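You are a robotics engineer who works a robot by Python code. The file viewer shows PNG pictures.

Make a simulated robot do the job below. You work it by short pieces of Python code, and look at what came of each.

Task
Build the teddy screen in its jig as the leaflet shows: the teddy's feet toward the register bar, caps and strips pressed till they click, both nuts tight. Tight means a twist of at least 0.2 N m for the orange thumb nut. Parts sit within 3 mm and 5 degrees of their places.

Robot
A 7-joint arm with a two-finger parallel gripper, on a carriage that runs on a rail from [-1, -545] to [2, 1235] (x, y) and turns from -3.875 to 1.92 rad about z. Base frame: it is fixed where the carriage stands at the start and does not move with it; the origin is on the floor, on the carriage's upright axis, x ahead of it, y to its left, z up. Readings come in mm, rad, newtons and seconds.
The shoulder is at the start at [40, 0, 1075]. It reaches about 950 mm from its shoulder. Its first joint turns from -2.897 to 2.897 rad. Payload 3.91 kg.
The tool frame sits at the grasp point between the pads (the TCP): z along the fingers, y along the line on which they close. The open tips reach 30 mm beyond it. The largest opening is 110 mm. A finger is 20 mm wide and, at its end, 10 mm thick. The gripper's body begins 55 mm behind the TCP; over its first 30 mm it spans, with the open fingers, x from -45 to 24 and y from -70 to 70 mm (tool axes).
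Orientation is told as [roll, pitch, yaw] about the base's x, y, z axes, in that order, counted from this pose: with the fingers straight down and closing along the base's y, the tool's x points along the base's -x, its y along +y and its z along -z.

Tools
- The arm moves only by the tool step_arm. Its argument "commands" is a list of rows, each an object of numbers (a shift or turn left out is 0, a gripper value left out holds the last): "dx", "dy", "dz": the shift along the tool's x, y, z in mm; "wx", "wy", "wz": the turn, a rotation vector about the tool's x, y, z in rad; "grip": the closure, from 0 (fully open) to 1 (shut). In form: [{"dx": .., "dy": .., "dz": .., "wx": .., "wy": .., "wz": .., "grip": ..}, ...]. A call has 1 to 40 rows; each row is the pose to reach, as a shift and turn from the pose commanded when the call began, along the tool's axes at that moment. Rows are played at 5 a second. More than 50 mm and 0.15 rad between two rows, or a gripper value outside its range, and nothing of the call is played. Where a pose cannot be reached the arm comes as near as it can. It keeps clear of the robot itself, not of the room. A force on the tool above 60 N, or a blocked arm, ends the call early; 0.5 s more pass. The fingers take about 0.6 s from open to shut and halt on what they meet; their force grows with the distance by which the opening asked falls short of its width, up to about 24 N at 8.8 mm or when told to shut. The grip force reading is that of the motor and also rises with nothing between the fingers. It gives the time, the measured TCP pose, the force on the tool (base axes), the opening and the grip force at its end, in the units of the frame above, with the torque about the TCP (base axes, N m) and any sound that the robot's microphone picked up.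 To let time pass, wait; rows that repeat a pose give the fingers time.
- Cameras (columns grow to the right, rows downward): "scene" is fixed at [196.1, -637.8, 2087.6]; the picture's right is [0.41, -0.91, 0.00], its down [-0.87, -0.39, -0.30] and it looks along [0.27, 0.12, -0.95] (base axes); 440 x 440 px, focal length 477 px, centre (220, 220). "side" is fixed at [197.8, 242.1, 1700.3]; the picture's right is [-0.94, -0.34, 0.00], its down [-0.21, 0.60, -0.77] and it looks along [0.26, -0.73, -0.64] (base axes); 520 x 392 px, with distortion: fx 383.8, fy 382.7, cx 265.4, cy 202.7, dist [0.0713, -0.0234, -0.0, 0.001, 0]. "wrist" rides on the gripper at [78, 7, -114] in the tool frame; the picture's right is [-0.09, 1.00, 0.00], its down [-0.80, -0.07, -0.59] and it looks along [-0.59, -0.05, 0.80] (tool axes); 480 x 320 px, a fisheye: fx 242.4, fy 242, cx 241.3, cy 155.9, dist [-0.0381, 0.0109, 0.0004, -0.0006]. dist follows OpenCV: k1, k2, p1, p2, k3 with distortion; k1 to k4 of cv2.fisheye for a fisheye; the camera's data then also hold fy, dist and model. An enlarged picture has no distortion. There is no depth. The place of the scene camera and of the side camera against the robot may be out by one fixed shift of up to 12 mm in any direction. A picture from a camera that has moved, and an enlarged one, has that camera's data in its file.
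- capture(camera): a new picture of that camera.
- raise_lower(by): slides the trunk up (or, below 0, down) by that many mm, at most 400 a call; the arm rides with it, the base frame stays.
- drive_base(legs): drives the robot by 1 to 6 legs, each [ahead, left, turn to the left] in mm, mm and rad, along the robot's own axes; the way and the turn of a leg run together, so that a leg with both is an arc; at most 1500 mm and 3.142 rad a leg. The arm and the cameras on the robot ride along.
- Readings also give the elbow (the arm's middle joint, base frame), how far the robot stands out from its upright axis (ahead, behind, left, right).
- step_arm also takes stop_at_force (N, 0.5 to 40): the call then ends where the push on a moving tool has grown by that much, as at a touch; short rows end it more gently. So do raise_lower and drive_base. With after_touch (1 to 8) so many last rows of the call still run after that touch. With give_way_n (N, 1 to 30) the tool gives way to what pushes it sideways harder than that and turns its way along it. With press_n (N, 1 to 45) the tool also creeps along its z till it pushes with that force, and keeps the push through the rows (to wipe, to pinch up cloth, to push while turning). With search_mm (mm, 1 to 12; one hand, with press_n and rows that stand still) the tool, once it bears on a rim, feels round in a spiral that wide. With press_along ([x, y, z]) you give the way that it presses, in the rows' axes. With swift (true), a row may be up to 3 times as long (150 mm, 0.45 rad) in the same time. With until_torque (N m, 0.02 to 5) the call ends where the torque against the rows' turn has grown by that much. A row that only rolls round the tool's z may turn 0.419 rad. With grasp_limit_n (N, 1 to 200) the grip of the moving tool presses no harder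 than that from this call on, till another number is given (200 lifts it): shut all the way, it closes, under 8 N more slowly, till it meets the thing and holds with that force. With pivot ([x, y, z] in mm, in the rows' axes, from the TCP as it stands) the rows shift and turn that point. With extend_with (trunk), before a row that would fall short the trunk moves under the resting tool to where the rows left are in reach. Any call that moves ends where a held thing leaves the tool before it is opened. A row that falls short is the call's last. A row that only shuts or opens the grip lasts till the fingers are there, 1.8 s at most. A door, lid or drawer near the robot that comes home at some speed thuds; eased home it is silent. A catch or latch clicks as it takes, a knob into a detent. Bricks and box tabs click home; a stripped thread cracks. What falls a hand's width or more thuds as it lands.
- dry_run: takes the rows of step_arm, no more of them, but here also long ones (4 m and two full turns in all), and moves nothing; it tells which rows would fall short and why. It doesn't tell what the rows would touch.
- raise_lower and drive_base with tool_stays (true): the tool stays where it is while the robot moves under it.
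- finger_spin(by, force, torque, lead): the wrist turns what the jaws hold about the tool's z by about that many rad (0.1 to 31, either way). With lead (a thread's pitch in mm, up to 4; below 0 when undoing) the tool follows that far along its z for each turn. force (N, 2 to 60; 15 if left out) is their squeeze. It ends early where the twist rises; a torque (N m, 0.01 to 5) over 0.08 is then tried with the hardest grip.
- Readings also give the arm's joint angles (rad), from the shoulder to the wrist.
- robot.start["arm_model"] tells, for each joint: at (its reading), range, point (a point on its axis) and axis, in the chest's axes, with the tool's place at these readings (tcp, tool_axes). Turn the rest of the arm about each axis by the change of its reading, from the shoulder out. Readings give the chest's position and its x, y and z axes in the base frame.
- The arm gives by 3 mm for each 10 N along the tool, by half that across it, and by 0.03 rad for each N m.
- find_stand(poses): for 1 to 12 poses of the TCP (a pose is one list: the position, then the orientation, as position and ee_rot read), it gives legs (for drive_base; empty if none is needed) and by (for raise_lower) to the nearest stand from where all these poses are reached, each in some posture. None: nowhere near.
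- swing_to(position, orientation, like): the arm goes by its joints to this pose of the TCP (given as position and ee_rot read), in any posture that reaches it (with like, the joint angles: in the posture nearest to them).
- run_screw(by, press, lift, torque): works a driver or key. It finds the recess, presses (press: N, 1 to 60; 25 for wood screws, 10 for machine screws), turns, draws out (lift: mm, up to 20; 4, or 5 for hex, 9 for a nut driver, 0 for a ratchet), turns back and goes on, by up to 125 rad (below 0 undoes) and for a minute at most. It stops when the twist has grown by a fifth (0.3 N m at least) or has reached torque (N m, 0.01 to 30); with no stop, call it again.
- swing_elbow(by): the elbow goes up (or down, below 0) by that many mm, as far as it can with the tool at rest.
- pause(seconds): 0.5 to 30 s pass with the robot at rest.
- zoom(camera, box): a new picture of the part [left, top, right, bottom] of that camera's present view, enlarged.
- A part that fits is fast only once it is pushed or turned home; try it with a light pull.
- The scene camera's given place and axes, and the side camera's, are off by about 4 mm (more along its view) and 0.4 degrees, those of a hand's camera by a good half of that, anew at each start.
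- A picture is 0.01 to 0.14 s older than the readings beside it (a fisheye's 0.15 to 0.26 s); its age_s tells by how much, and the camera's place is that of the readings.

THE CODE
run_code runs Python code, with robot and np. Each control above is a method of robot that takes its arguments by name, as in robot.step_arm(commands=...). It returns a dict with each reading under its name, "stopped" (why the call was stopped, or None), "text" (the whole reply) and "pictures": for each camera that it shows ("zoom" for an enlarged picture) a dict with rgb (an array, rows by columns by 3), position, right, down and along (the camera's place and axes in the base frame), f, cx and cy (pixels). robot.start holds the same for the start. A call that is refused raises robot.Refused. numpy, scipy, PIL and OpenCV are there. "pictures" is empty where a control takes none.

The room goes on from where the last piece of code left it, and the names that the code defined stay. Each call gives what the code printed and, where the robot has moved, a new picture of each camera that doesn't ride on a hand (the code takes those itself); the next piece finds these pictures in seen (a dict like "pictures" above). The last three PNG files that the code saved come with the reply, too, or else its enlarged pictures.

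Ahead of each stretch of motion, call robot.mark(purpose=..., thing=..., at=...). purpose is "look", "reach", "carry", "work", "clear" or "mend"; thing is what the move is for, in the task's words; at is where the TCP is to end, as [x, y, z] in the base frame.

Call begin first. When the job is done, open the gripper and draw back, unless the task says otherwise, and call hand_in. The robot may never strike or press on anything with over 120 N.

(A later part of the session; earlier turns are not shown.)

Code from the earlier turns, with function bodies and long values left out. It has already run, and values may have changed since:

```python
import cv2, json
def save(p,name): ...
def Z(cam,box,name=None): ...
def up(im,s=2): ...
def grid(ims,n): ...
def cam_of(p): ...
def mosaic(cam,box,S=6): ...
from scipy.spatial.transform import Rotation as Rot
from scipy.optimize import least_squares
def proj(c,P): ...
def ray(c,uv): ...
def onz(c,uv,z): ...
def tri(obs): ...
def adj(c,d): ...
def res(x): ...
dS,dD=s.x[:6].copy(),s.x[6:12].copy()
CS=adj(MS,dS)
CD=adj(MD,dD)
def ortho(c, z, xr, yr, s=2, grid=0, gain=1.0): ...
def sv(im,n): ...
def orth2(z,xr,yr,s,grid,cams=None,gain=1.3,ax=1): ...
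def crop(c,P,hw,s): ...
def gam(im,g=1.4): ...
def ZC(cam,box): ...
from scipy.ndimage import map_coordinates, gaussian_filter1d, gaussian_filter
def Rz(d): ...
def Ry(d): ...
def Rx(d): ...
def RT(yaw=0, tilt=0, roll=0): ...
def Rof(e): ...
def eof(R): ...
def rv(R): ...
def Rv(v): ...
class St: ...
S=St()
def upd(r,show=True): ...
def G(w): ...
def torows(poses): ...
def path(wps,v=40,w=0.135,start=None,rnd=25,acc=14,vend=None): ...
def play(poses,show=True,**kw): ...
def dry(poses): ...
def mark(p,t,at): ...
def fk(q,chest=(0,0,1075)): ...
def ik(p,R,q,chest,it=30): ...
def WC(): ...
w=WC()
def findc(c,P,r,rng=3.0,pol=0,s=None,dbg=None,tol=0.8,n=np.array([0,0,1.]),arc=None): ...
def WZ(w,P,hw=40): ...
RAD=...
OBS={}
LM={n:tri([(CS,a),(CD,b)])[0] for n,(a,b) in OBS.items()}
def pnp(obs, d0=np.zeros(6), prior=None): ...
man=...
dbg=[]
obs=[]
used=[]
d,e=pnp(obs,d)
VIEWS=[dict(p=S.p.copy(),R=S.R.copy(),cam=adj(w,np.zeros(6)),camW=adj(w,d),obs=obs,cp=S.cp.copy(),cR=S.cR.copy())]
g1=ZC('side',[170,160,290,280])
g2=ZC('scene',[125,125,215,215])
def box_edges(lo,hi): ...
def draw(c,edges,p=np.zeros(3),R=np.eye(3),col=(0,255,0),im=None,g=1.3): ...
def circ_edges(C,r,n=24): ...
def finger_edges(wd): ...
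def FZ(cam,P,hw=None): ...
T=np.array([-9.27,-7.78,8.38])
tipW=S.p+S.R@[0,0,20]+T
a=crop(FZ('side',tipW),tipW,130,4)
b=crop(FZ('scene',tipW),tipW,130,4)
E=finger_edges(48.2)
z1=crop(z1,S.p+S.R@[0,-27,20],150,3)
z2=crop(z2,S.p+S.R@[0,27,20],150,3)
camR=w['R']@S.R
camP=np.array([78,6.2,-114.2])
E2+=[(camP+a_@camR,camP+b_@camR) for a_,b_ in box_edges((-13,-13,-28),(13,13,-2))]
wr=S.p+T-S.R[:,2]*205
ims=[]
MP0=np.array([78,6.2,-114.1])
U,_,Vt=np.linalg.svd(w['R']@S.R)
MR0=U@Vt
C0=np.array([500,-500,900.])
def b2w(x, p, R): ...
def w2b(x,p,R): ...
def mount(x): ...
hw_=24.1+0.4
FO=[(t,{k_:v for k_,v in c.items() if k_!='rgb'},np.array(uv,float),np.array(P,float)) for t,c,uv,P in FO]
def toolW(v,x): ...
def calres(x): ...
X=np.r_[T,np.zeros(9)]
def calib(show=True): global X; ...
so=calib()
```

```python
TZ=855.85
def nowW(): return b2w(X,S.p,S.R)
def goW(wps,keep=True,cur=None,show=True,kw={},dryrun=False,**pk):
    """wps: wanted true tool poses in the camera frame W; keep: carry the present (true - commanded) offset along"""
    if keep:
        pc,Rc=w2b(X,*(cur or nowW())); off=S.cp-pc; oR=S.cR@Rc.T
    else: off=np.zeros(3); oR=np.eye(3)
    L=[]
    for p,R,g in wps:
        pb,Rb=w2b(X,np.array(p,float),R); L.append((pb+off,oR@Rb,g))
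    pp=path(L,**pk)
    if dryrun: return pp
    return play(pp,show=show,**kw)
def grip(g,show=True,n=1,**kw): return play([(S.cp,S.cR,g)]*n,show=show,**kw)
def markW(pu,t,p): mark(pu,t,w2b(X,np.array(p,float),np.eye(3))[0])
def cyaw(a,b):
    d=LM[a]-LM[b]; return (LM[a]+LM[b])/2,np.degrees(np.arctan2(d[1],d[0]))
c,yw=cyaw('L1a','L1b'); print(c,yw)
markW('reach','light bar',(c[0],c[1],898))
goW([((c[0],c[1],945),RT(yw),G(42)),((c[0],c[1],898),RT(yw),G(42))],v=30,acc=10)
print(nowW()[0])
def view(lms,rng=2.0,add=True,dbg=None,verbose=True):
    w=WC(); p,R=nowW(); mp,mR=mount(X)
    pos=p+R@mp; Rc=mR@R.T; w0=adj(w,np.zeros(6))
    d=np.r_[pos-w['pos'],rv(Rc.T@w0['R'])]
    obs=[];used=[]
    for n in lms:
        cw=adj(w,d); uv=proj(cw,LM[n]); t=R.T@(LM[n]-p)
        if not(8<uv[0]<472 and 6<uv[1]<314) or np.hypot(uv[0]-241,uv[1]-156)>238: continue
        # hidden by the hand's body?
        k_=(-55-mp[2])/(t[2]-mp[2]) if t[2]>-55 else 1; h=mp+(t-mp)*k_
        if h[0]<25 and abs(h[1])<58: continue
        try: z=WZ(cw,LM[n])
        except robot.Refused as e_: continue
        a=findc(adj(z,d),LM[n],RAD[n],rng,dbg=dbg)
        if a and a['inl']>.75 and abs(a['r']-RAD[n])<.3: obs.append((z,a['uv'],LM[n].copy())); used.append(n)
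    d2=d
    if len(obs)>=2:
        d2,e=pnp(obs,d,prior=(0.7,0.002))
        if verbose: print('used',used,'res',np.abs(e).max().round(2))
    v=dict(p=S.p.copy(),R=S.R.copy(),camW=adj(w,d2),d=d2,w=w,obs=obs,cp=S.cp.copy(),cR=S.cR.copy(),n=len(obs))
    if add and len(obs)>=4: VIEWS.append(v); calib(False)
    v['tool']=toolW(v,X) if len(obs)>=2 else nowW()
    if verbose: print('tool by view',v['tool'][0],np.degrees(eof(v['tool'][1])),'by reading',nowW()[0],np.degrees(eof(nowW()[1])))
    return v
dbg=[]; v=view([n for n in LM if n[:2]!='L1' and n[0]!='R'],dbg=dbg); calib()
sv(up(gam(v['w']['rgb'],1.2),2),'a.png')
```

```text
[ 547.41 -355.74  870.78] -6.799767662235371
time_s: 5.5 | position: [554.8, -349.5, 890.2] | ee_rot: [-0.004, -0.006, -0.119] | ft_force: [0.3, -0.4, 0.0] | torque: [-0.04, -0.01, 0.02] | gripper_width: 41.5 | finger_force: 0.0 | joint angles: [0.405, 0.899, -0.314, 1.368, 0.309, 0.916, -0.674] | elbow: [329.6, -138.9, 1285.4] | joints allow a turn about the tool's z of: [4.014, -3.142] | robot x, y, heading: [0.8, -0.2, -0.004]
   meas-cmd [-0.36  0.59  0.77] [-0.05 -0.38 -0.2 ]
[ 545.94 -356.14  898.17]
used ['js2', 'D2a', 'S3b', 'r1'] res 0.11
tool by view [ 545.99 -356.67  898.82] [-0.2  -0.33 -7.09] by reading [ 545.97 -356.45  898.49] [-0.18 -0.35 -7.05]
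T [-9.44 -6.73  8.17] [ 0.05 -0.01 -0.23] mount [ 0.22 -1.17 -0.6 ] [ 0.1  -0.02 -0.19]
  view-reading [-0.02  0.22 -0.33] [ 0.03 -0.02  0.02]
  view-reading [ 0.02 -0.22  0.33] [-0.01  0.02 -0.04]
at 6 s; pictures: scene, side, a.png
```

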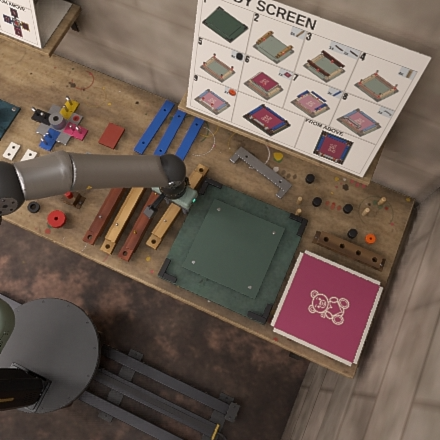

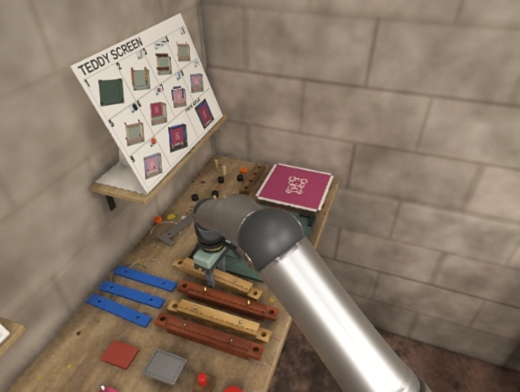

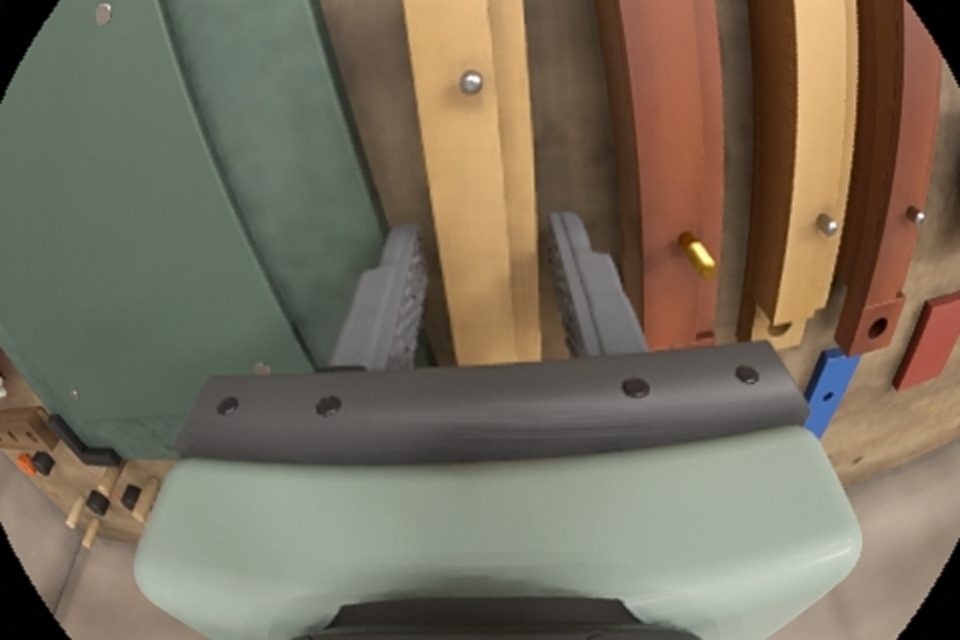

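```python
JC=np.mean([LM['js%d'%i] for i in(1,2,3,4)],0); JY=-0.165; JZ=TZ+12
def J(x,y,z): return np.r_[JC[:2],0]+Rz(JY)@np.array([x,y,0.])+[0,0,z]
grip(1.0)
def fixc(P,r,rng=3,dbg=None,cams=('scene','side'),**k):
    o={}
    for cam in cams:
        c=FZ(cam,P); a=findc(c,P,r,rng,dbg=dbg,**k)
        if a and a['inl']>.6 and abs(a['r']-r)<.4: o[cam]=(c,a)
    if len(o)==2:
        Q,e=tri([(c,a['uv']) for c,a in o.values()]); return Q,'both %.2f'%e[0]
    if len(o)==1: return list(o.values())[0][1]['P'],list(o)[0]
    return None,'none'
dbg=[]
for n in('L1a','L1b'): print(n,LM[n],fixc(LM[n],6.55,dbg=dbg))
p,R=nowW(); print(p,np.degrees(eof(R)))
GP=p.copy()
tg=J(0,120,JZ+(p[2]-TZ)+13)
markW('carry','light bar',tg-[0,0,13])
yw=-6.8
pp=goW([(p+[0,0,45],RT(yw),None),(p+[-8,-10,68],RT(yw-15),None),((p+tg)/2*[1,1,0]+[0,0,p[2]+72],RT(-93),None),(tg+[3,5,42],RT(-168),None),(tg+[0,0,22],RT(-180+JY),None),(tg,RT(-180+JY),None)],keep=False,dryrun=True,v=40,w=0.14,acc=10)
print(len(pp)); dry(pp); print(tg)
```

```text
time_s: 6.3 | position: [554.8, -349.8, 890.4] | ee_rot: [-0.007, 0.001, -0.116] | ft_force: [-1.1, 0.4, 1.0] | mean force: [-0.09, -0.24, 0.16] | torque: [0.03, 0.16, -0.03] | gripper_width: 29.7 | finger_force: 24.0 | joint angles: [0.403, 0.902, -0.316, 1.363, 0.304, 0.922, -0.674] | elbow: [330.1, -136.3, 1281.9] | joints allow a turn about the tool's z of: [4.014, -3.142] | robot x, y, heading: [0.8, -0.2, -0.004]
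   meas-cmd [-0.36  0.29  0.97] [-0.18  0.04 -0.02]
L1a [ 666.58 -369.94  870.81] (array([ 666.21, -371.39,  870.8 ]), 'both 0.01')
L1b [ 428.24 -341.53  870.74] (array([ 427.86, -342.6 ,  870.7 ]), 'both 0.11')
[ 545.97 -356.75  898.69] [-0.36  0.06 -6.88]
28
dry: every row is in reach
[ 501.21 -422.7   923.69]
at 6 s; pictures: scene, side, 100_zoom.png, 101_zoom.png, 102_zoom.png
```

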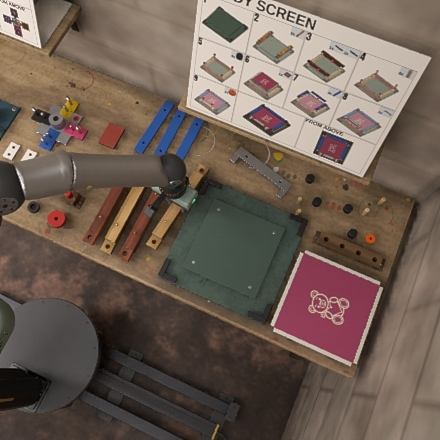

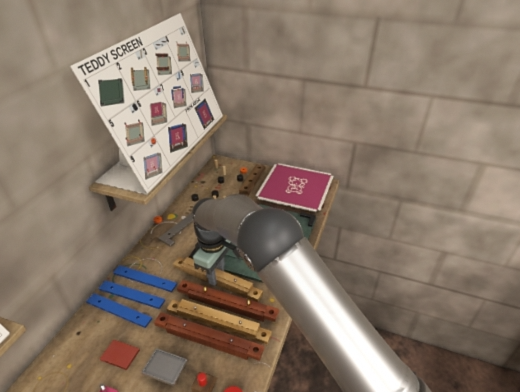

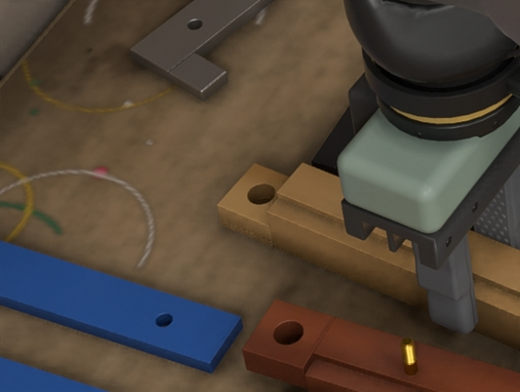

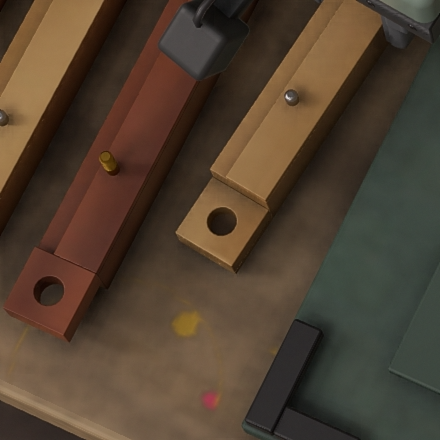

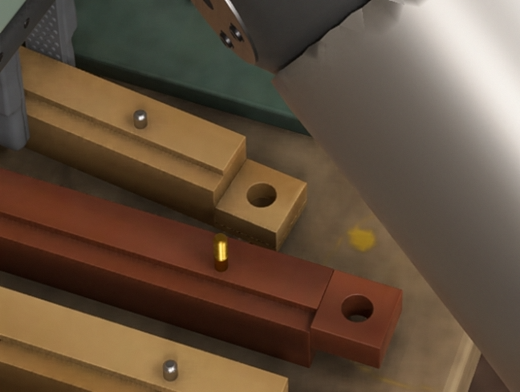

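```python
def hold(center,yaw,tool=None):
    """remember the held part's pose in the tool frame"""
    p,R=tool or nowW(); S.hp=R.T@(np.array(center)-p); S.hR=R.T@Rz(yaw)
def toolfor(center,yaw=None,Rp=None):
    R=(Rz(yaw) if Rp is None else Rp)@S.hR.T; return np.array(center)-R@S.hp,R
def held(tool=None):
    p,R=tool or nowW(); return p+R@S.hp,R@S.hR
hold((547.03,-357.0,870.78),-6.89)
tp,tR=toolfor(J(0,120,JZ+15+13),-180+JY); print(tp)
goW([(p+[0,0,45],RT(yw),None),(p+[-8,-10,68],RT(yw-15),None),((p+tp)/2*[1,1,0]+[0,0,p[2]+72],RT(-93),None),(tp+[3,5,42],RT(-168),None),(tp+[0,0,22],tR,None),(tp,tR,None)],keep=False,v=40,w=0.14,acc=10)
hc,hR=held(); print('pred',hc,np.degrees(Rot.from_matrix(hR).as_euler('xyz')))
dbg=[]
for sx in(120,-120):
    P=hc+hR@[sx,0,0]; print(P,fixc(P,6.55,dbg=dbg))
v=view([n for n in LM if n[:2]!='L1' and n[0]!='R']); calib()
sv(up(gam(v['w']['rgb'],1.2),1.5),'a.png'); sv(grid(dbg,4),'b.png')
```

```text
[ 502.29 -422.82  923.76]
time_s: 12.3 | position: [510.6, -415.9, 915.5] | ee_rot: [-0.002, -0.001, 3.14] | ft_force: [-0.4, 0.5, -1.1] | torque: [-0.02, 0.0, -0.04] | gripper_width: 29.7 | finger_force: 24.0 | joint angles: [0.232, 1.056, -0.906, 1.325, 0.845, 1.159, 1.927] | elbow: [364.1, -106.4, 1244.5] | joints allow a turn about the tool's z of: [1.222, -5.934] | robot x, y, heading: [0.8, -0.2, -0.004]
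   meas-cmd [-0.8   0.14 -0.03] [-0.2   0.11 -0.17]
pred [ 500.37 -422.65  895.82] [  0.2   -0.11 179.66]
[ 380.37 -421.95  896.04] (array([ 382.46, -421.88,  896.04]), 'scene')
[ 620.36 -423.35  895.6 ] (array([ 622.2 , -423.55,  896.88]), 'both 0.15')
used ['js3', 'D1a', 'D2b'] res 0.13
tool by view [ 503.31 -422.9   925.07] [ -0.07  -0.18 179.74] by reading [ 501.5  -422.69  923.73] [ -0.16  -0.05 179.68]
T [-9.44 -6.73  8.17] [ 0.05 -0.01 -0.23] mount [ 0.22 -1.17 -0.6 ] [ 0.1  -0.02 -0.19]
  view-reading [-0.02  0.22 -0.33] [ 0.03 -0.02  0.02]
  view-reading [ 0.02 -0.22  0.33] [-0.01  0.02 -0.04]
at 12 s; pictures: scene, side, a.png, b.png
```

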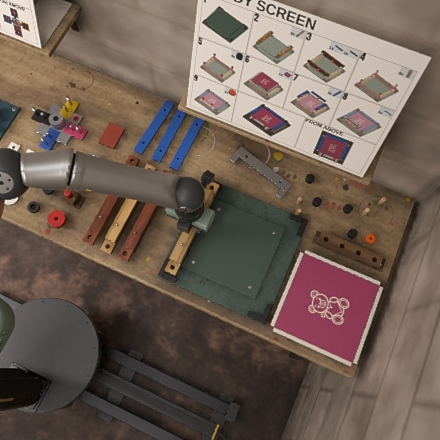

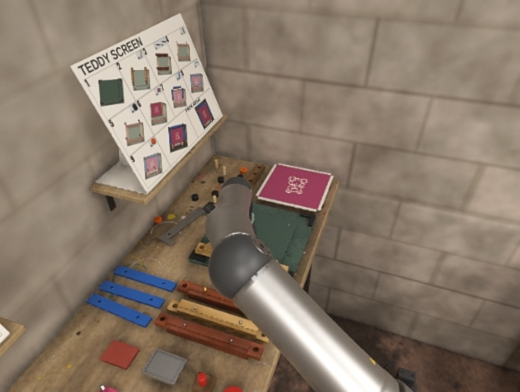

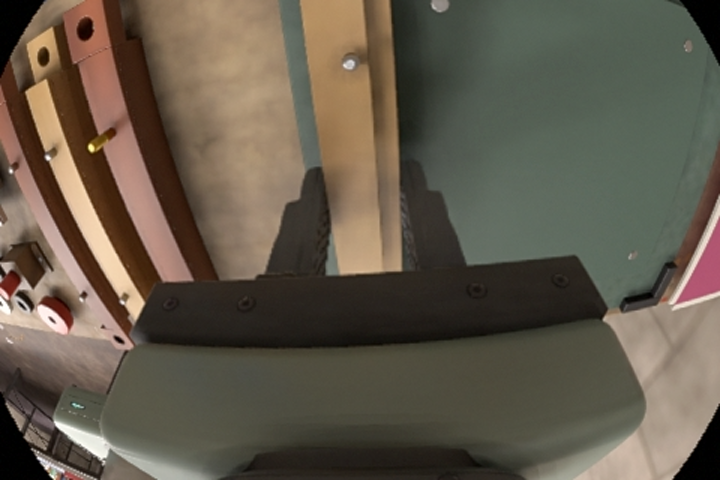

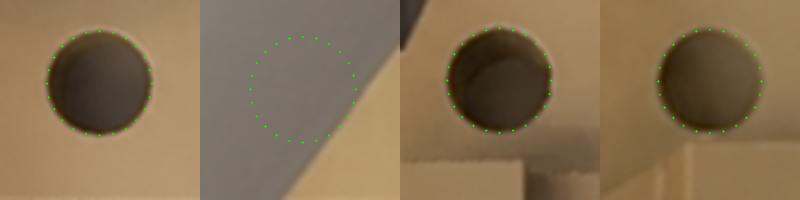

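```python
print('pic pos vs reading',S.R.T@(v['w']['pos']-S.p))
def view(lms,rng=3.0,add=True,dbg=None,verbose=True,minn=4):
    w=WC(); p,R=nowW(); mp,mR=mount(X)
    pos=p+R@mp; Rc=mR@R.T; w0=adj(w,np.zeros(6))
    d0=np.r_[pos-w['pos'],rv(Rc.T@w0['R'])]; d=d0.copy()
    zs={}; wd=S.r['gripper_width']
    for n in lms:
        cw=adj(w,d); uv=proj(cw,LM[n]); t=R.T@(LM[n]-p)
        if not(6<uv[0]<474 and 3<uv[1]<314) or np.hypot(uv[0]-241,uv[1]-156)>255: continue
        k_=(-55-mp[2])/(t[2]-mp[2]) if t[2]>-55 else 1; h=mp+(t-mp)*k_
        if h[0]<23 and abs(h[1])<56: continue
        try: zs[n]=WZ(cw,LM[n],40)
        except robot.Refused as e_: continue
    for it in range(2):
        obs=[];used=[]
        for n,z in zs.items():
            a=findc(adj(z,d),LM[n],RAD[n],rng if it==0 or nn<2 else 1.5,dbg=dbg if it else None)
            if a and a['inl']>.7 and abs(a['r']-RAD[n])<.3:
                uv=a['uv']; h_,w_=z['rgb'].shape[:2]
                if 5<uv[0]<w_-5 and 5<uv[1]<h_-5: obs.append((z,uv,LM[n].copy())); used.append(n)
        nn=len(obs)
        if nn>=2: d,e=pnp(obs,d0,prior=(1.0,0.002))
    if verbose and nn>=2: print('used',used,'res',np.abs(e).max().round(2))
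    v=dict(p=S.p.copy(),R=S.R.copy(),camW=adj(w,d),d=d,w=w,obs=obs,cp=S.cp.copy(),cR=S.cR.copy(),n=nn)
    if add and nn>=minn: VIEWS.append(v); calib(False)
    v['tool']=toolW(v,X) if nn>=2 else nowW()
    if verbose:
        cpW,cRW=b2w(X,S.cp,S.cR); t=v['tool']
        print('tool by view',t[0],np.degrees(eof(t[1])),'| view-reading',t[0]-nowW()[0],np.degrees(rv(t[1]@nowW()[1].T)),'| view-cmd',t[0]-cpW,np.degrees(rv(t[1]@cRW.T)))
    return v
del LM['L1a'],LM['L1b'],LM['Ra'],LM['Rb']
v=view(list(LM)); calib()
hold((502.24,-422.82,896.95),179.65,v['tool'])
tp,tR=toolfor(J(0,120,JZ+15-1.0),-180+JY)
r=goW([(tp+[0,0,9],tR,None),(tp,tR,None)],cur=v['tool'],v=4,acc=3,rnd=2,kw=dict(stop_at_force=5))
v=view(list(LM)); hc,hR=held(v['tool']); print('bar',hc,np.degrees(Rot.from_matrix(hR).as_euler('xyz')))
dbg=[]
for sx in(120,-120):
    P=hc+hR@[sx,0,0]; print(J(-sx,120,JZ+15),fixc(P,6.55,dbg=dbg))
sv(grid(dbg,4),'b.png')
```

```text
pic pos vs reading [  77.2     8.35 -113.89]
used ['js2', 'js3', 'D1a', 'L2a', 'D2b'] res 0.18
tool by view [ 502.82 -422.98  924.69] [ -0.12  -0.09 179.82] | view-reading [ 0.59 -0.09  0.95] [ 0.   -0.    0.03] | view-cmd [-0.2   0.05  0.93] [-0.19  0.1  -0.14]
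T [-8.56 -6.97  8.24] [ 0.    0.04 -0.12] mount [ 0.68 -1.11 -1.02] [ 0.05 -0.06 -0.1 ]
  view-reading [-0.3   0.25 -0.73] [ 0.03 -0.01 -0.  ]
  view-reading [-0.18 -0.15 -0.06] [-0.01  0.02 -0.06]
  view-reading [ 0.59 -0.09  0.95] [ 0.   -0.    0.03]
time_s: 13.6 | position: [510.6, -415.8, 901.5] | ee_rot: [-0.004, -0.001, -3.142] | ft_force: [-2.0, 0.8, 2.5] | torque: [0.1, -0.07, 0.02] | gripper_width: 29.7 | finger_force: 24.1 | joint angles: [0.237, 1.075, -0.892, 1.328, 0.855, 1.138, 1.918] | elbow: [369.0, -109.8, 1236.9] | joints allow a turn about the tool's z of: [1.222, -5.934] | robot x, y, heading: [0.8, -0.2, -0.004]
   meas-cmd [0.22 0.11 1.07] [-0.08  0.11 -0.29]
used ['js3', 'D1a', 'L2a', 'D2b'] res 0.1
tool by view [ 502.97 -422.45  909.32] [ -0.2   -0.13 179.93] | view-reading [ 0.5   0.27 -0.18] [-0.02  0.02  0.05] | view-cmd [0.72 0.38 0.9 ] [-0.1   0.13 -0.23]
bar [ 502.37 -422.25  881.59] [ -0.08  -0.04 179.76]
[ 381.21 -422.35  882.85] (array([ 382.42, -421.88,  881.67]), 'scene')
[ 621.21 -423.04  882.85] (array([ 622.09, -423.17,  882.95]), 'both 0.11')
at 14 s; pictures: scene, side, b.png
```

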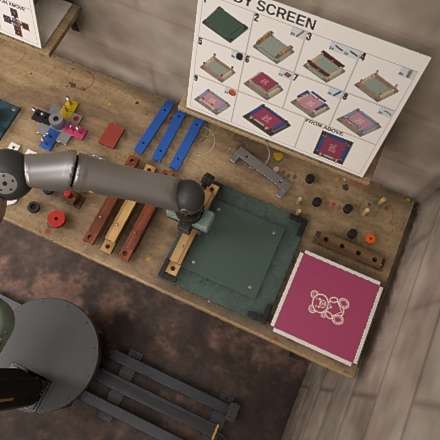

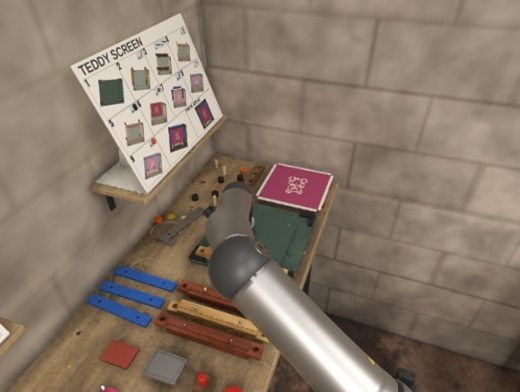

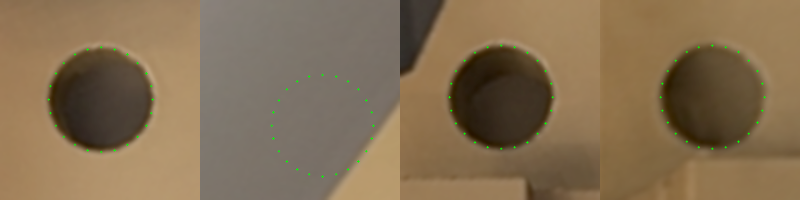

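```python
for u in VIEWS[1:]: print(u['w']['pos']-u['p']-u['R']@np.array([77.65,7.2,-114]), np.degrees(rv(adj(u['w'],np.zeros(6))['R'].T@MR0@u['R'].T)))
markW('carry','light bar',J(1,120,910.5))
play([(S.cp+[-1.2,-0.1,0.8],S.cR,None)]*2)
for sx in(120,-120): print(J(sx,120,JZ+15),fixc(J(sx+.5,120,JZ+15),6.55))
sv(np.zeros((8,8,3),np.uint8),'a.png')
```

```text
[-0.53 -0.2  -1.1 ] [-0.12 -0.07 -0.16]
[-0.45 -1.15 -0.11] [0.13 0.01 0.05]
[ 0.04 -0.71  0.51] [0.16 0.   0.02]
time_s: 14.2 | position: [510.3, -417.1, 902.9] | ee_rot: [-0.006, -0.001, -3.142] | ft_force: [-0.4, -0.5, -0.9] | torque: [0.04, 0.01, -0.01] | gripper_width: 29.8 | finger_force: 24.0 | joint angles: [0.239, 1.072, -0.892, 1.33, 0.855, 1.14, 1.916] | elbow: [367.7, -112.4, 1236.8] | joints allow a turn about the tool's z of: [1.222, -5.934] | robot x, y, heading: [0.8, -0.2, -0.004]
   meas-cmd [ 1.12 -1.09  1.67] [ 0.03  0.11 -0.29]
[ 621.21 -423.04  882.85] (array([ 621.33, -423.56,  883.22]), 'both 0.11')
[ 381.21 -422.35  882.85] (array([ 381.41, -422.56,  882.85]), 'scene')
at 14 s; pictures: scene, side, a.png
```

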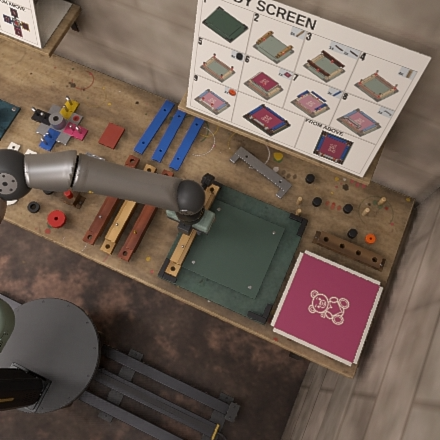

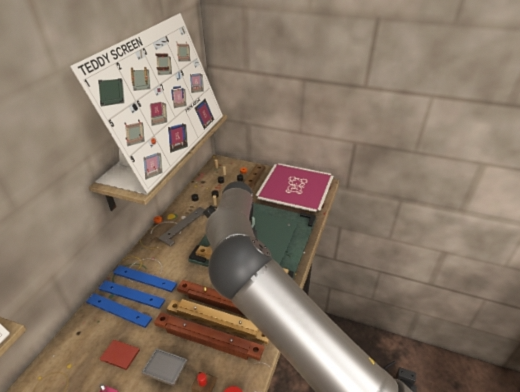

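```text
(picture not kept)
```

```python
def blank(): sv(np.zeros((8,8,3),np.uint8),'a.png')
def cmdW(): return b2w(X,S.cp,S.cR)
BIAS=np.array([0.5,0.2,0.9])   # true - commanded, as seen so far
def go(wps,**k): return goW([(np.array(p,float)-BIAS,R,g) for p,R,g in wps],keep=False,**k)
p,R=cmdW(); p=p+BIAS
markW('clear','light bar',p+[0,0,45])
grip(G(40),show=False)
c,yw=cyaw('L2a','L2b'); print(c,yw)
markW('reach','light bar',(c[0],c[1],898.5))
R2=RT(-180+yw)
go([(p+[0,0,58],R,None),((c[0],c[1],965),R2,G(39)),((c[0],c[1],898.5),R2,G(39))],v=35,acc=12,rnd=22,vend=7)
for sx in(120,-120): print(J(sx,120,JZ+15),fixc(J(sx+.5,120,JZ+15),6.55))
w=WC(); sv(up(gam(w['rgb'],1.2),1.5),'a.png')
```

```text
[ 486.58 -237.28  870.92] -0.2344664020009138
time_s: 17.8 | position: [493.5, -231.4, 891.1] | ee_rot: [-0.006, -0.001, -3.142] | ft_force: [0.0, 0.3, 0.5] | torque: [-0.03, 0.03, 0.0] | gripper_width: 39.7 | finger_force: 0.0 | joint angles: [-0.192, 0.881, -0.92, 1.831, 0.895, 0.911, 1.983] | elbow: [350.3, 28.2, 1298.3] | joints allow a turn about the tool's z of: [1.222, -6.283] | robot x, y, heading: [0.8, -0.2, -0.004]
   meas-cmd [-0.4 -0.8  1.5] [0.34 0.1  0.11]
[ 621.21 -423.04  882.85] (array([ 621.31, -423.65,  882.85]), 'scene')
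[ 381.21 -422.35  882.85] (array([ 381.29, -422.56,  882.44]), 'both 0.07')
at 18 s; pictures: scene, side, a.png
```

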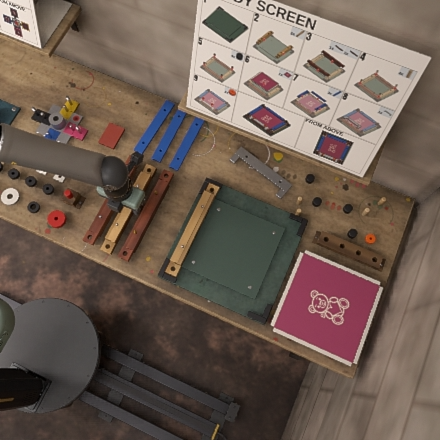

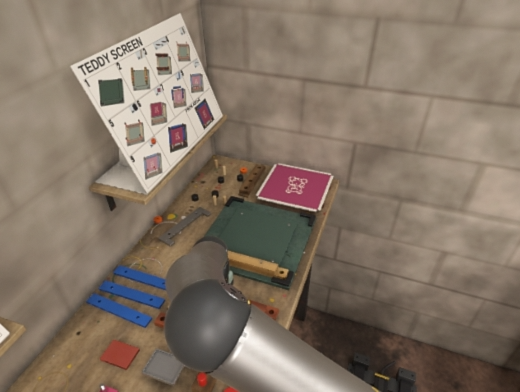

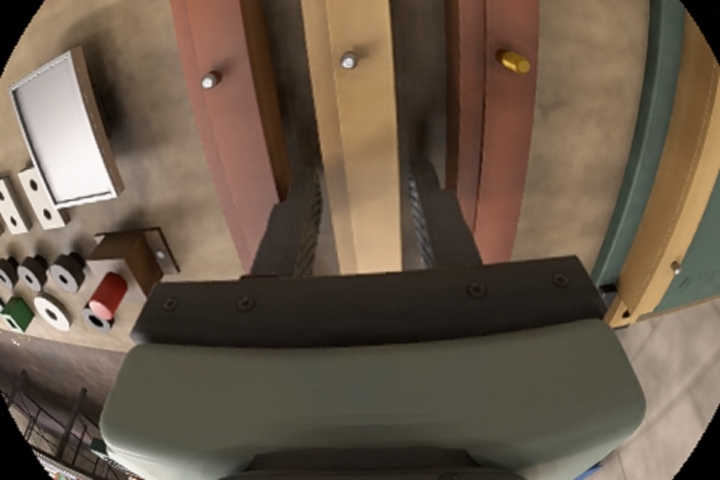

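```python
grip(1.0,show=False)
a=fixc(LM['L2a'],6.55); b=fixc(LM['L2b'],6.55); print(a,b)
ctr=(a[0]+b[0])/2; yw=np.degrees(np.arctan2(*(a[0]-b[0])[[1,0]])); print(ctr,yw,nowW()[0],np.degrees(eof(nowW()[1])))
del LM['L2a'],LM['L2b']
p,R=cmdW(); hold((ctr[0],ctr[1],TZ+15),yw,(p+BIAS,nowW()[1])); print(S.hp)
tp,tR=toolfor(J(0,-120.2,JZ+15),JY); markW('carry','light bar',tp)
go([(p+BIAS+[0,0,40],R,None),([tp[0],p[1],p[2]+66],R,None)],v=35,acc=14,rnd=15,show=False)
def drive(dy,**k):
    p0=S.p.copy(); r=robot.drive_base(legs=[[0,float(dy),0]],**k)
    off=S.cp-p0; S.cp=np.array(r['position'])+np.array([0,0,-1.0]); upd(r); return r
r=drive(tp[1]-p[1])
blank()
```

```text
(array([ 606.67, -238.17,  870.84]), 'scene') (array([ 366.54, -237.22,  871.  ]), 'scene')
[ 486.61 -237.69  870.92] -0.22651003676339274 [ 485.78 -238.39  898.8 ] [ -0.22  -0.11 179.88]
[ 0.08  0.52 27.65]
time_s: 22.5 | position: [510.3, -645.2, 954.7] | ee_rot: [-0.004, 0.0, -3.133] | ft_force: [-1.1, 0.3, -2.1] | torque: [0.01, 0.04, -0.01] | gripper_width: 29.7 | finger_force: 23.8 | joint angles: [-0.237, 0.81, -1.0, 1.763, 0.794, 1.033, 2.075] | elbow: [328.7, -379.2, 1325.2] | robot x, y, heading: [-1.4, -420.3, 0.01]
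   meas-cmd [0. 0. 1.] [0.22 0.05 0.63]
at 23 s; pictures: scene, side, a.png
```

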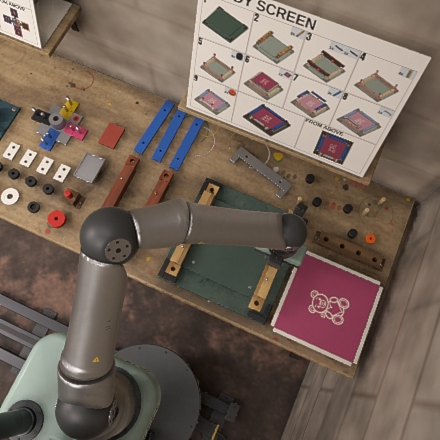

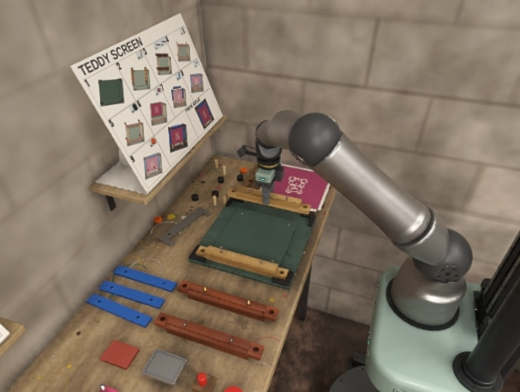

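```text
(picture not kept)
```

```python
S.cR=Rz(0.6)@S.cR
LM['La']=np.array([621.3,-423.62,JZ+15]);LM['Lb']=np.array([381.32,-422.6,JZ+15]);RAD['La']=RAD['Lb']=6.55
tp,tR=toolfor(J(0,-120.2,JZ+15+12),JY)
go([(tp,tR,None)],v=20,acc=10,vend=7)
def barpose(pred,predR,L=120,r=6.55,rng=3.5,dbg=None):
    """fit a part's two holes seen by the fixed cameras"""
    ob=[]
    for sx in(L,-L):
        P=pred+predR@[sx,0,0]
        for cam in('scene','side'):
            c=FZ(cam,P); a=findc(c,P,r,rng,dbg=dbg)
            if a and a['inl']>.6 and abs(a['r']-r)<.3: ob.append((sx,cam,c,a['uv']))
    def pose(x): return pred+x[:3],Rv([0,0,x[3]])@predR@Rv([0,x[4],0])
    def f(x):
        c0,R=pose(x); rr=[(proj(c,c0+R@[sx,0,0])-uv)*0.43/0.1 for sx,_,c,uv in ob]
        return np.concatenate(rr+[x[:3]/1.5,x[3:]/0.005])
    so=least_squares(f,np.zeros(5),x_scale=[1,1,1,.005,.005]); c0,R=pose(so.x)
    print('seen',[(a,b) for a,b,_,_ in ob],'res',np.abs(so.fun[:-5]).max().round(1) if ob else None,'centre',c0,'rpy',np.degrees(Rot.from_matrix(R).as_euler('xyz')))
    return c0,R
hc,hR=held(); print(hc); dbg=[]
bc,bR=barpose(hc,hR,dbg=dbg); print('want',J(0,-120.2,JZ+15+12))
v=view(list(LM))
sv(grid(dbg,4),'a.png')
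```

```text
time_s: 23.9 | position: [507.2, -657.3, 914.2] | ee_rot: [-0.005, -0.002, 3.141] | ft_force: [0.0, 0.3, -1.2] | torque: [-0.04, 0.0, 0.0] | gripper_width: 29.7 | finger_force: 24.3 | joint angles: [-0.18, 0.869, -0.939, 1.77, 0.85, 0.97, 2.03] | elbow: [345.1, -392.0, 1306.2] | joints allow a turn about the tool's z of: [1.222, -6.283] | robot x, y, heading: [-1.4, -420.8, 0.01]
   meas-cmd [-1.32 -1.52  0.62] [ 0.06  0.06 -0.07]
[ 498.67 -664.59  894.57]
seen [(120, 'side'), (-120, 'scene'), (-120, 'side')] res 0.7 centre [ 498.67 -663.51  893.39] rpy [ 0.06  0.   -0.26]
want [ 500.52 -662.9   894.85]
used ['js1', 'js2', 'js4', 'D1b', 'Lb'] res 0.06
tool by view [ 499.06 -663.41  922.85] [ -0.32  -0.14 179.92] | view-reading [0.11 0.68 0.44] [ 0.04 -0.02  0.  ] | view-cmd [-1.21 -0.84  1.06] [ 0.1   0.04 -0.07]
at 24 s; pictures: scene, side, a.png
```

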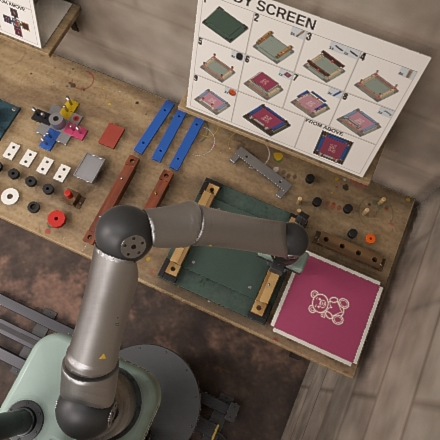

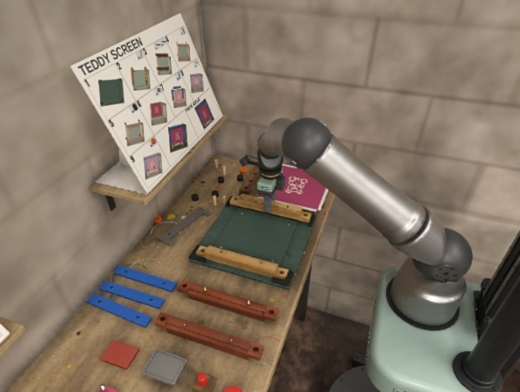

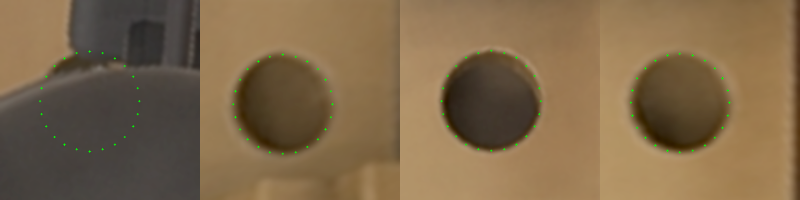

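```python
def rel(steps,rot=np.zeros(3),pivot=None,g=None,show=True,**kw):
    """steps: base-frame shifts from the commanded pose; rot: rotation vector (base) done in the first row about pivot (offset from TCP)"""
    Q=Rv(np.array(rot,float)); sh=np.zeros(3) if pivot is None else np.array(pivot)-Q@np.array(pivot)
    return play([(S.cp+np.array(s_,float)+sh,Q@S.cR,g) for s_ in steps],show=show,**kw)
d=J(0.1,-120.3,JZ+15)-bc; print(d)
rel([(d[0],d[1],-0.5),(d[0],d[1],-2.5),(d[0],d[1],-6),(d[0],d[1],-9),(d[0],d[1],d[2])],rot=(0,0,np.radians(JY+0.26)),stop_at_force=5)
bc,bR=barpose(J(0,-120.3,JZ+15),Rz(JY)); print('want',J(0,-120.2,JZ+15)); blank()
```

```text
[  1.95   0.52 -10.54]
time_s: 25.4 | position: [508.6, -656.5, 904.6] | ee_rot: [-0.005, 0.0, 3.14] | ft_force: [0.1, 0.2, -0.7] | torque: [-0.01, 0.02, 0.01] | gripper_width: 29.7 | finger_force: 24.1 | joint angles: [-0.171, 0.885, -0.923, 1.766, 0.864, 0.956, 2.026] | elbow: [349.2, -392.3, 1300.3] | joints allow a turn about the tool's z of: [1.222, -6.283] | robot x, y, heading: [-1.4, -420.8, 0.01]
   meas-cmd [-1.86 -1.24  1.56] [ 0.06 -0.06 -0.22]
seen [(120, 'side'), (-120, 'scene'), (-120, 'side')] res 0.8 centre [ 500.69 -662.45  883.51] rpy [ 0.   -0.02 -0.23]
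want [ 500.52 -662.9   882.85]
at 25 s; pictures: scene, side, a.png
```

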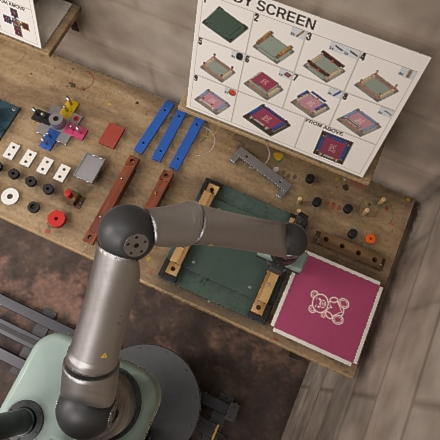

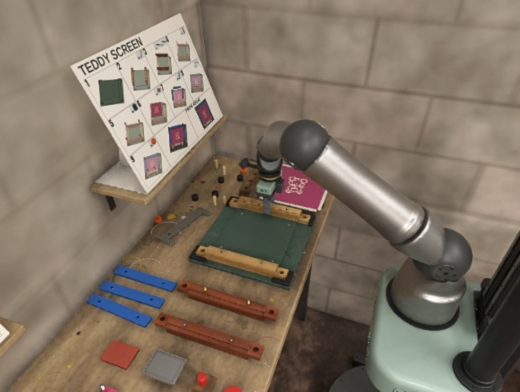

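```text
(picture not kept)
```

```python
rel([(0,-0.7,-0.3),(0,-0.7,-0.7)],show=False)
bc,bR=barpose(J(0,-120.3,JZ+15),Rz(JY)); print('want',J(0,-120.2,JZ+15),S.r['ft_force'])
def prof(c,z,x0,x1,y,ax=0):
    t=np.arange(x0,x1,0.05); P=np.zeros((len(t),9,3)); P[...,ax]=t[:,None]; P[...,1-ax]=y+np.linspace(-1.5,1.5,9); P[...,2]=z
    uv=proj(c,P)-.5; I=np.stack([map_coordinates(c['rgb'][...,j].astype(float),[uv[...,1],uv[...,0]],order=3).mean(1) for j in range(3)],-1)
    g=np.linalg.norm(gaussian_filter1d(I,3,axis=0,order=1),axis=1); i=g.argmax(); return round(t[i],2)
for c in(CS,CD): print('L2 shoulders',prof(c,885.85,378,386,-243),prof(c,885.85,588,595,-243),'width',prof(c,885.85,-205,-199,362,1),prof(c,885.85,-175,-169,362,1),'ends',prof(c,885.85,350,356,-180),prof(c,885.85,619,626,-180))
blank()
```

```text
seen [(120, 'side'), (-120, 'scene'), (-120, 'side')] res 0.7 centre [ 501.45 -663.19  883.13] rpy [-0.   -0.03 -0.21]
want [ 500.52 -662.9   882.85] [0.0, -0.5, -1.3]
L2 shoulders 382.05 591.2 width -201.7 -172.15 ends 351.05 622.75
L2 shoulders 381.9 591.1 width -201.85 -172.1 ends 352.8 622.5
at 26 s; pictures: scene, side, a.png
```

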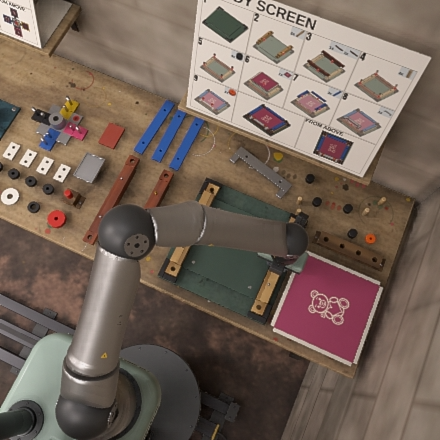

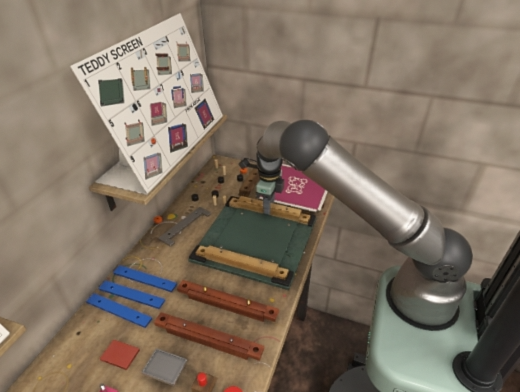

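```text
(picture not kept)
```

```python
rel([(-0.9,0,0)]*2,show=False)
bc,bR=barpose(J(0,-120.3,JZ+15),Rz(JY)); print('want',J(0,-120.2,JZ+15),S.r['ft_force'],S.p-S.cp); blank()
```

```text
seen [(120, 'side'), (-120, 'scene'), (-120, 'side')] res 0.5 centre [ 499.96 -662.47  882.54] rpy [ 0.   -0.05 -0.22]
want [ 500.52 -662.9   882.85] [-0.2, -0.3, -0.8] [-1.86  0.86  1.36]
at 27 s; pictures: scene, side, a.png
```

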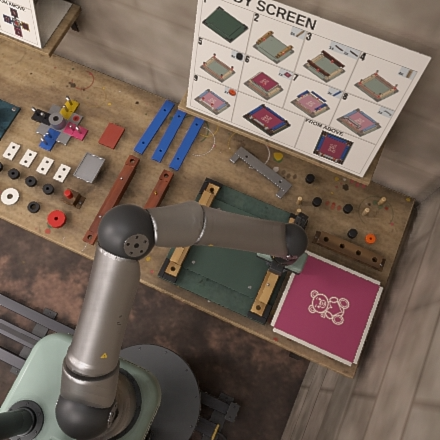

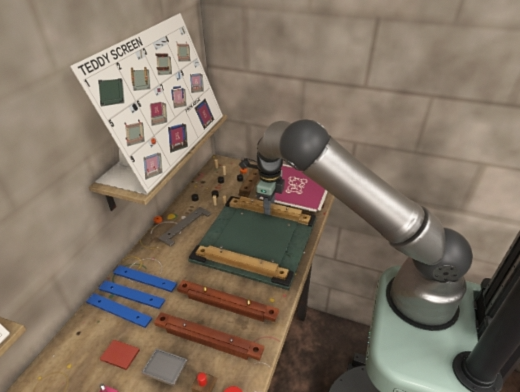

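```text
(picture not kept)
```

```python
rel([(0.35,-0.8,0.1)],show=False)
bc,bR=barpose(J(0,-120.3,JZ+15),Rz(JY)); print('want',J(0,-120.2,JZ+15),S.r['ft_force'],S.p-S.cp); blank()
```

```text
seen [(120, 'side'), (-120, 'scene'), (-120, 'side')] res 0.7 centre [ 500.06 -663.78  882.93] rpy [-0.   -0.04 -0.16]
want [ 500.52 -662.9   882.85] [-0.1, 0.4, -1.4] [-1.01 -0.04  0.26]
at 27 s; pictures: scene, side, a.png
```

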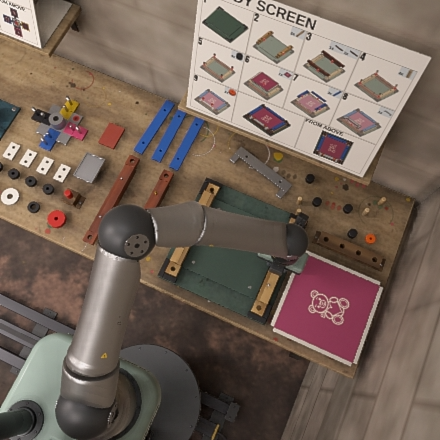

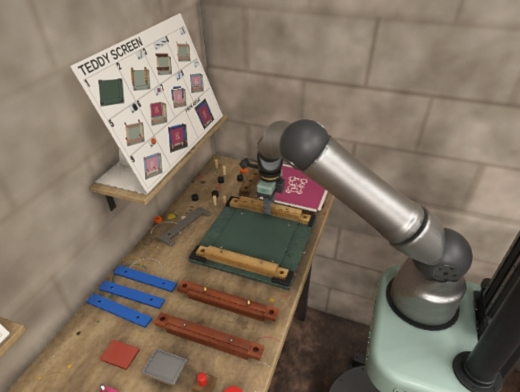

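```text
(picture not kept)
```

```python
BIAS=np.array([-0.9,-0.3,1.0])
p,R=cmdW(); p=p+BIAS
markW('clear','light bar',p+[0,0,58])
grip(G(42),show=False)
bc,bR=barpose(J(0,-120.3,JZ+15),Rz(JY))
LM['Rha']=bc+bR@[120,0,0];LM['Rhb']=bc+bR@[-120,0,0];RAD['Rha']=RAD['Rhb']=6.55
for n in('Rha','Rhb'): LM[n][2]=JZ+15
c,yw=cyaw('D2a','D2b'); print(c,yw)
R2=RT(-180+yw)
wps=[(p+[0,0,58],R,None),((c[0],c[1],968),R2,G(44)),((c[0],c[1],898.5),R2,G(44))]
pp=go(wps,v=42,acc=14,rnd=22,vend=7,dryrun=True); dry(pp); print(len(pp)); blank()
```

```text
seen [(120, 'side'), (-120, 'scene'), (-120, 'side')] res 0.4 centre [ 500.02 -663.85  882.51] rpy [-0.   -0.11 -0.16]
[ 487.61 -187.02  885.94] -0.008014075485584344
dry: every row is in reach
19
at 28 s; pictures: scene, side, a.png
```

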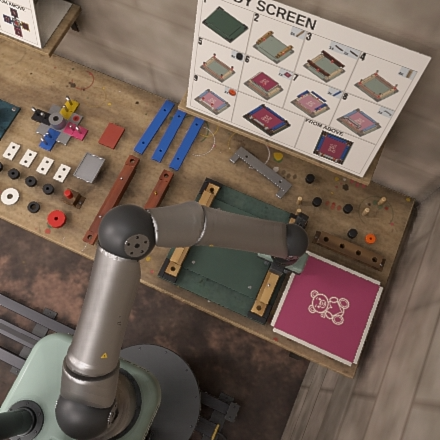

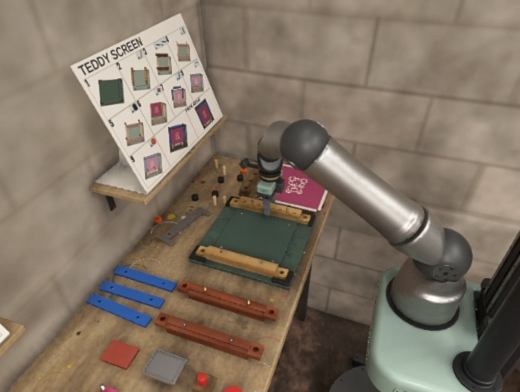

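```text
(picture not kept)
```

```python
markW('reach','dark bar',(c[0],c[1],898.5))
go(wps,v=42,acc=14,rnd=22,vend=7)
w=WC(); sv(up(gam(w['rgb'],1.2),1.5),'a.png')
grip(1.0)
bc,bR=barpose(c,Rz(0)); print(nowW()[0],np.degrees(eof(nowW()[1])),cmdW()[0])
```

```text
time_s: 32.6 | position: [496.2, -180.5, 892.8] | ee_rot: [0.002, -0.001, 3.139] | ft_force: [-0.4, 0.4, -1.0] | torque: [-0.02, 0.01, -0.02] | gripper_width: 43.7 | finger_force: 0.1 | joint angles: [-1.138, 0.897, -0.934, 1.815, 0.904, 0.927, 2.936] | elbow: [198.1, -146.8, 1293.9] | joints allow a turn about the tool's z of: [0.175, -6.283] | robot x, y, heading: [-1.4, -420.8, 0.01]
   meas-cmd [-0.18 -0.56  3.46] [-0.12  0.1  -0.19]
time_s: 33.1 | position: [496.2, -180.5, 892.7] | ee_rot: [0.002, -0.001, 3.139] | ft_force: [0.7, -0.4, -0.4] | mean force: [-0.2, 0.58, -0.01] | torque: [-0.03, 0.08, -0.02] | gripper_width: 29.6 | finger_force: 23.6 | joint angles: [-1.138, 0.897, -0.934, 1.813, 0.904, 0.927, 2.936] | elbow: [198.1, -146.8, 1293.9] | joints allow a turn about the tool's z of: [0.175, -6.283] | robot x, y, heading: [-1.4, -420.8, 0.01]
   meas-cmd [-0.18 -0.56  3.36] [-0.12  0.1  -0.19]
seen [(120, 'scene'), (120, 'side'), (-120, 'scene'), (-120, 'side')] res 2.0 centre [ 487.57 -187.66  885.96] rpy [ 0.    0.01 -0.03]
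[ 488.33 -187.28  900.86] [  0.12  -0.1  179.8 ] [ 488.51 -186.72  897.5 ]
at 33 s; pictures: scene, side, a.png
```

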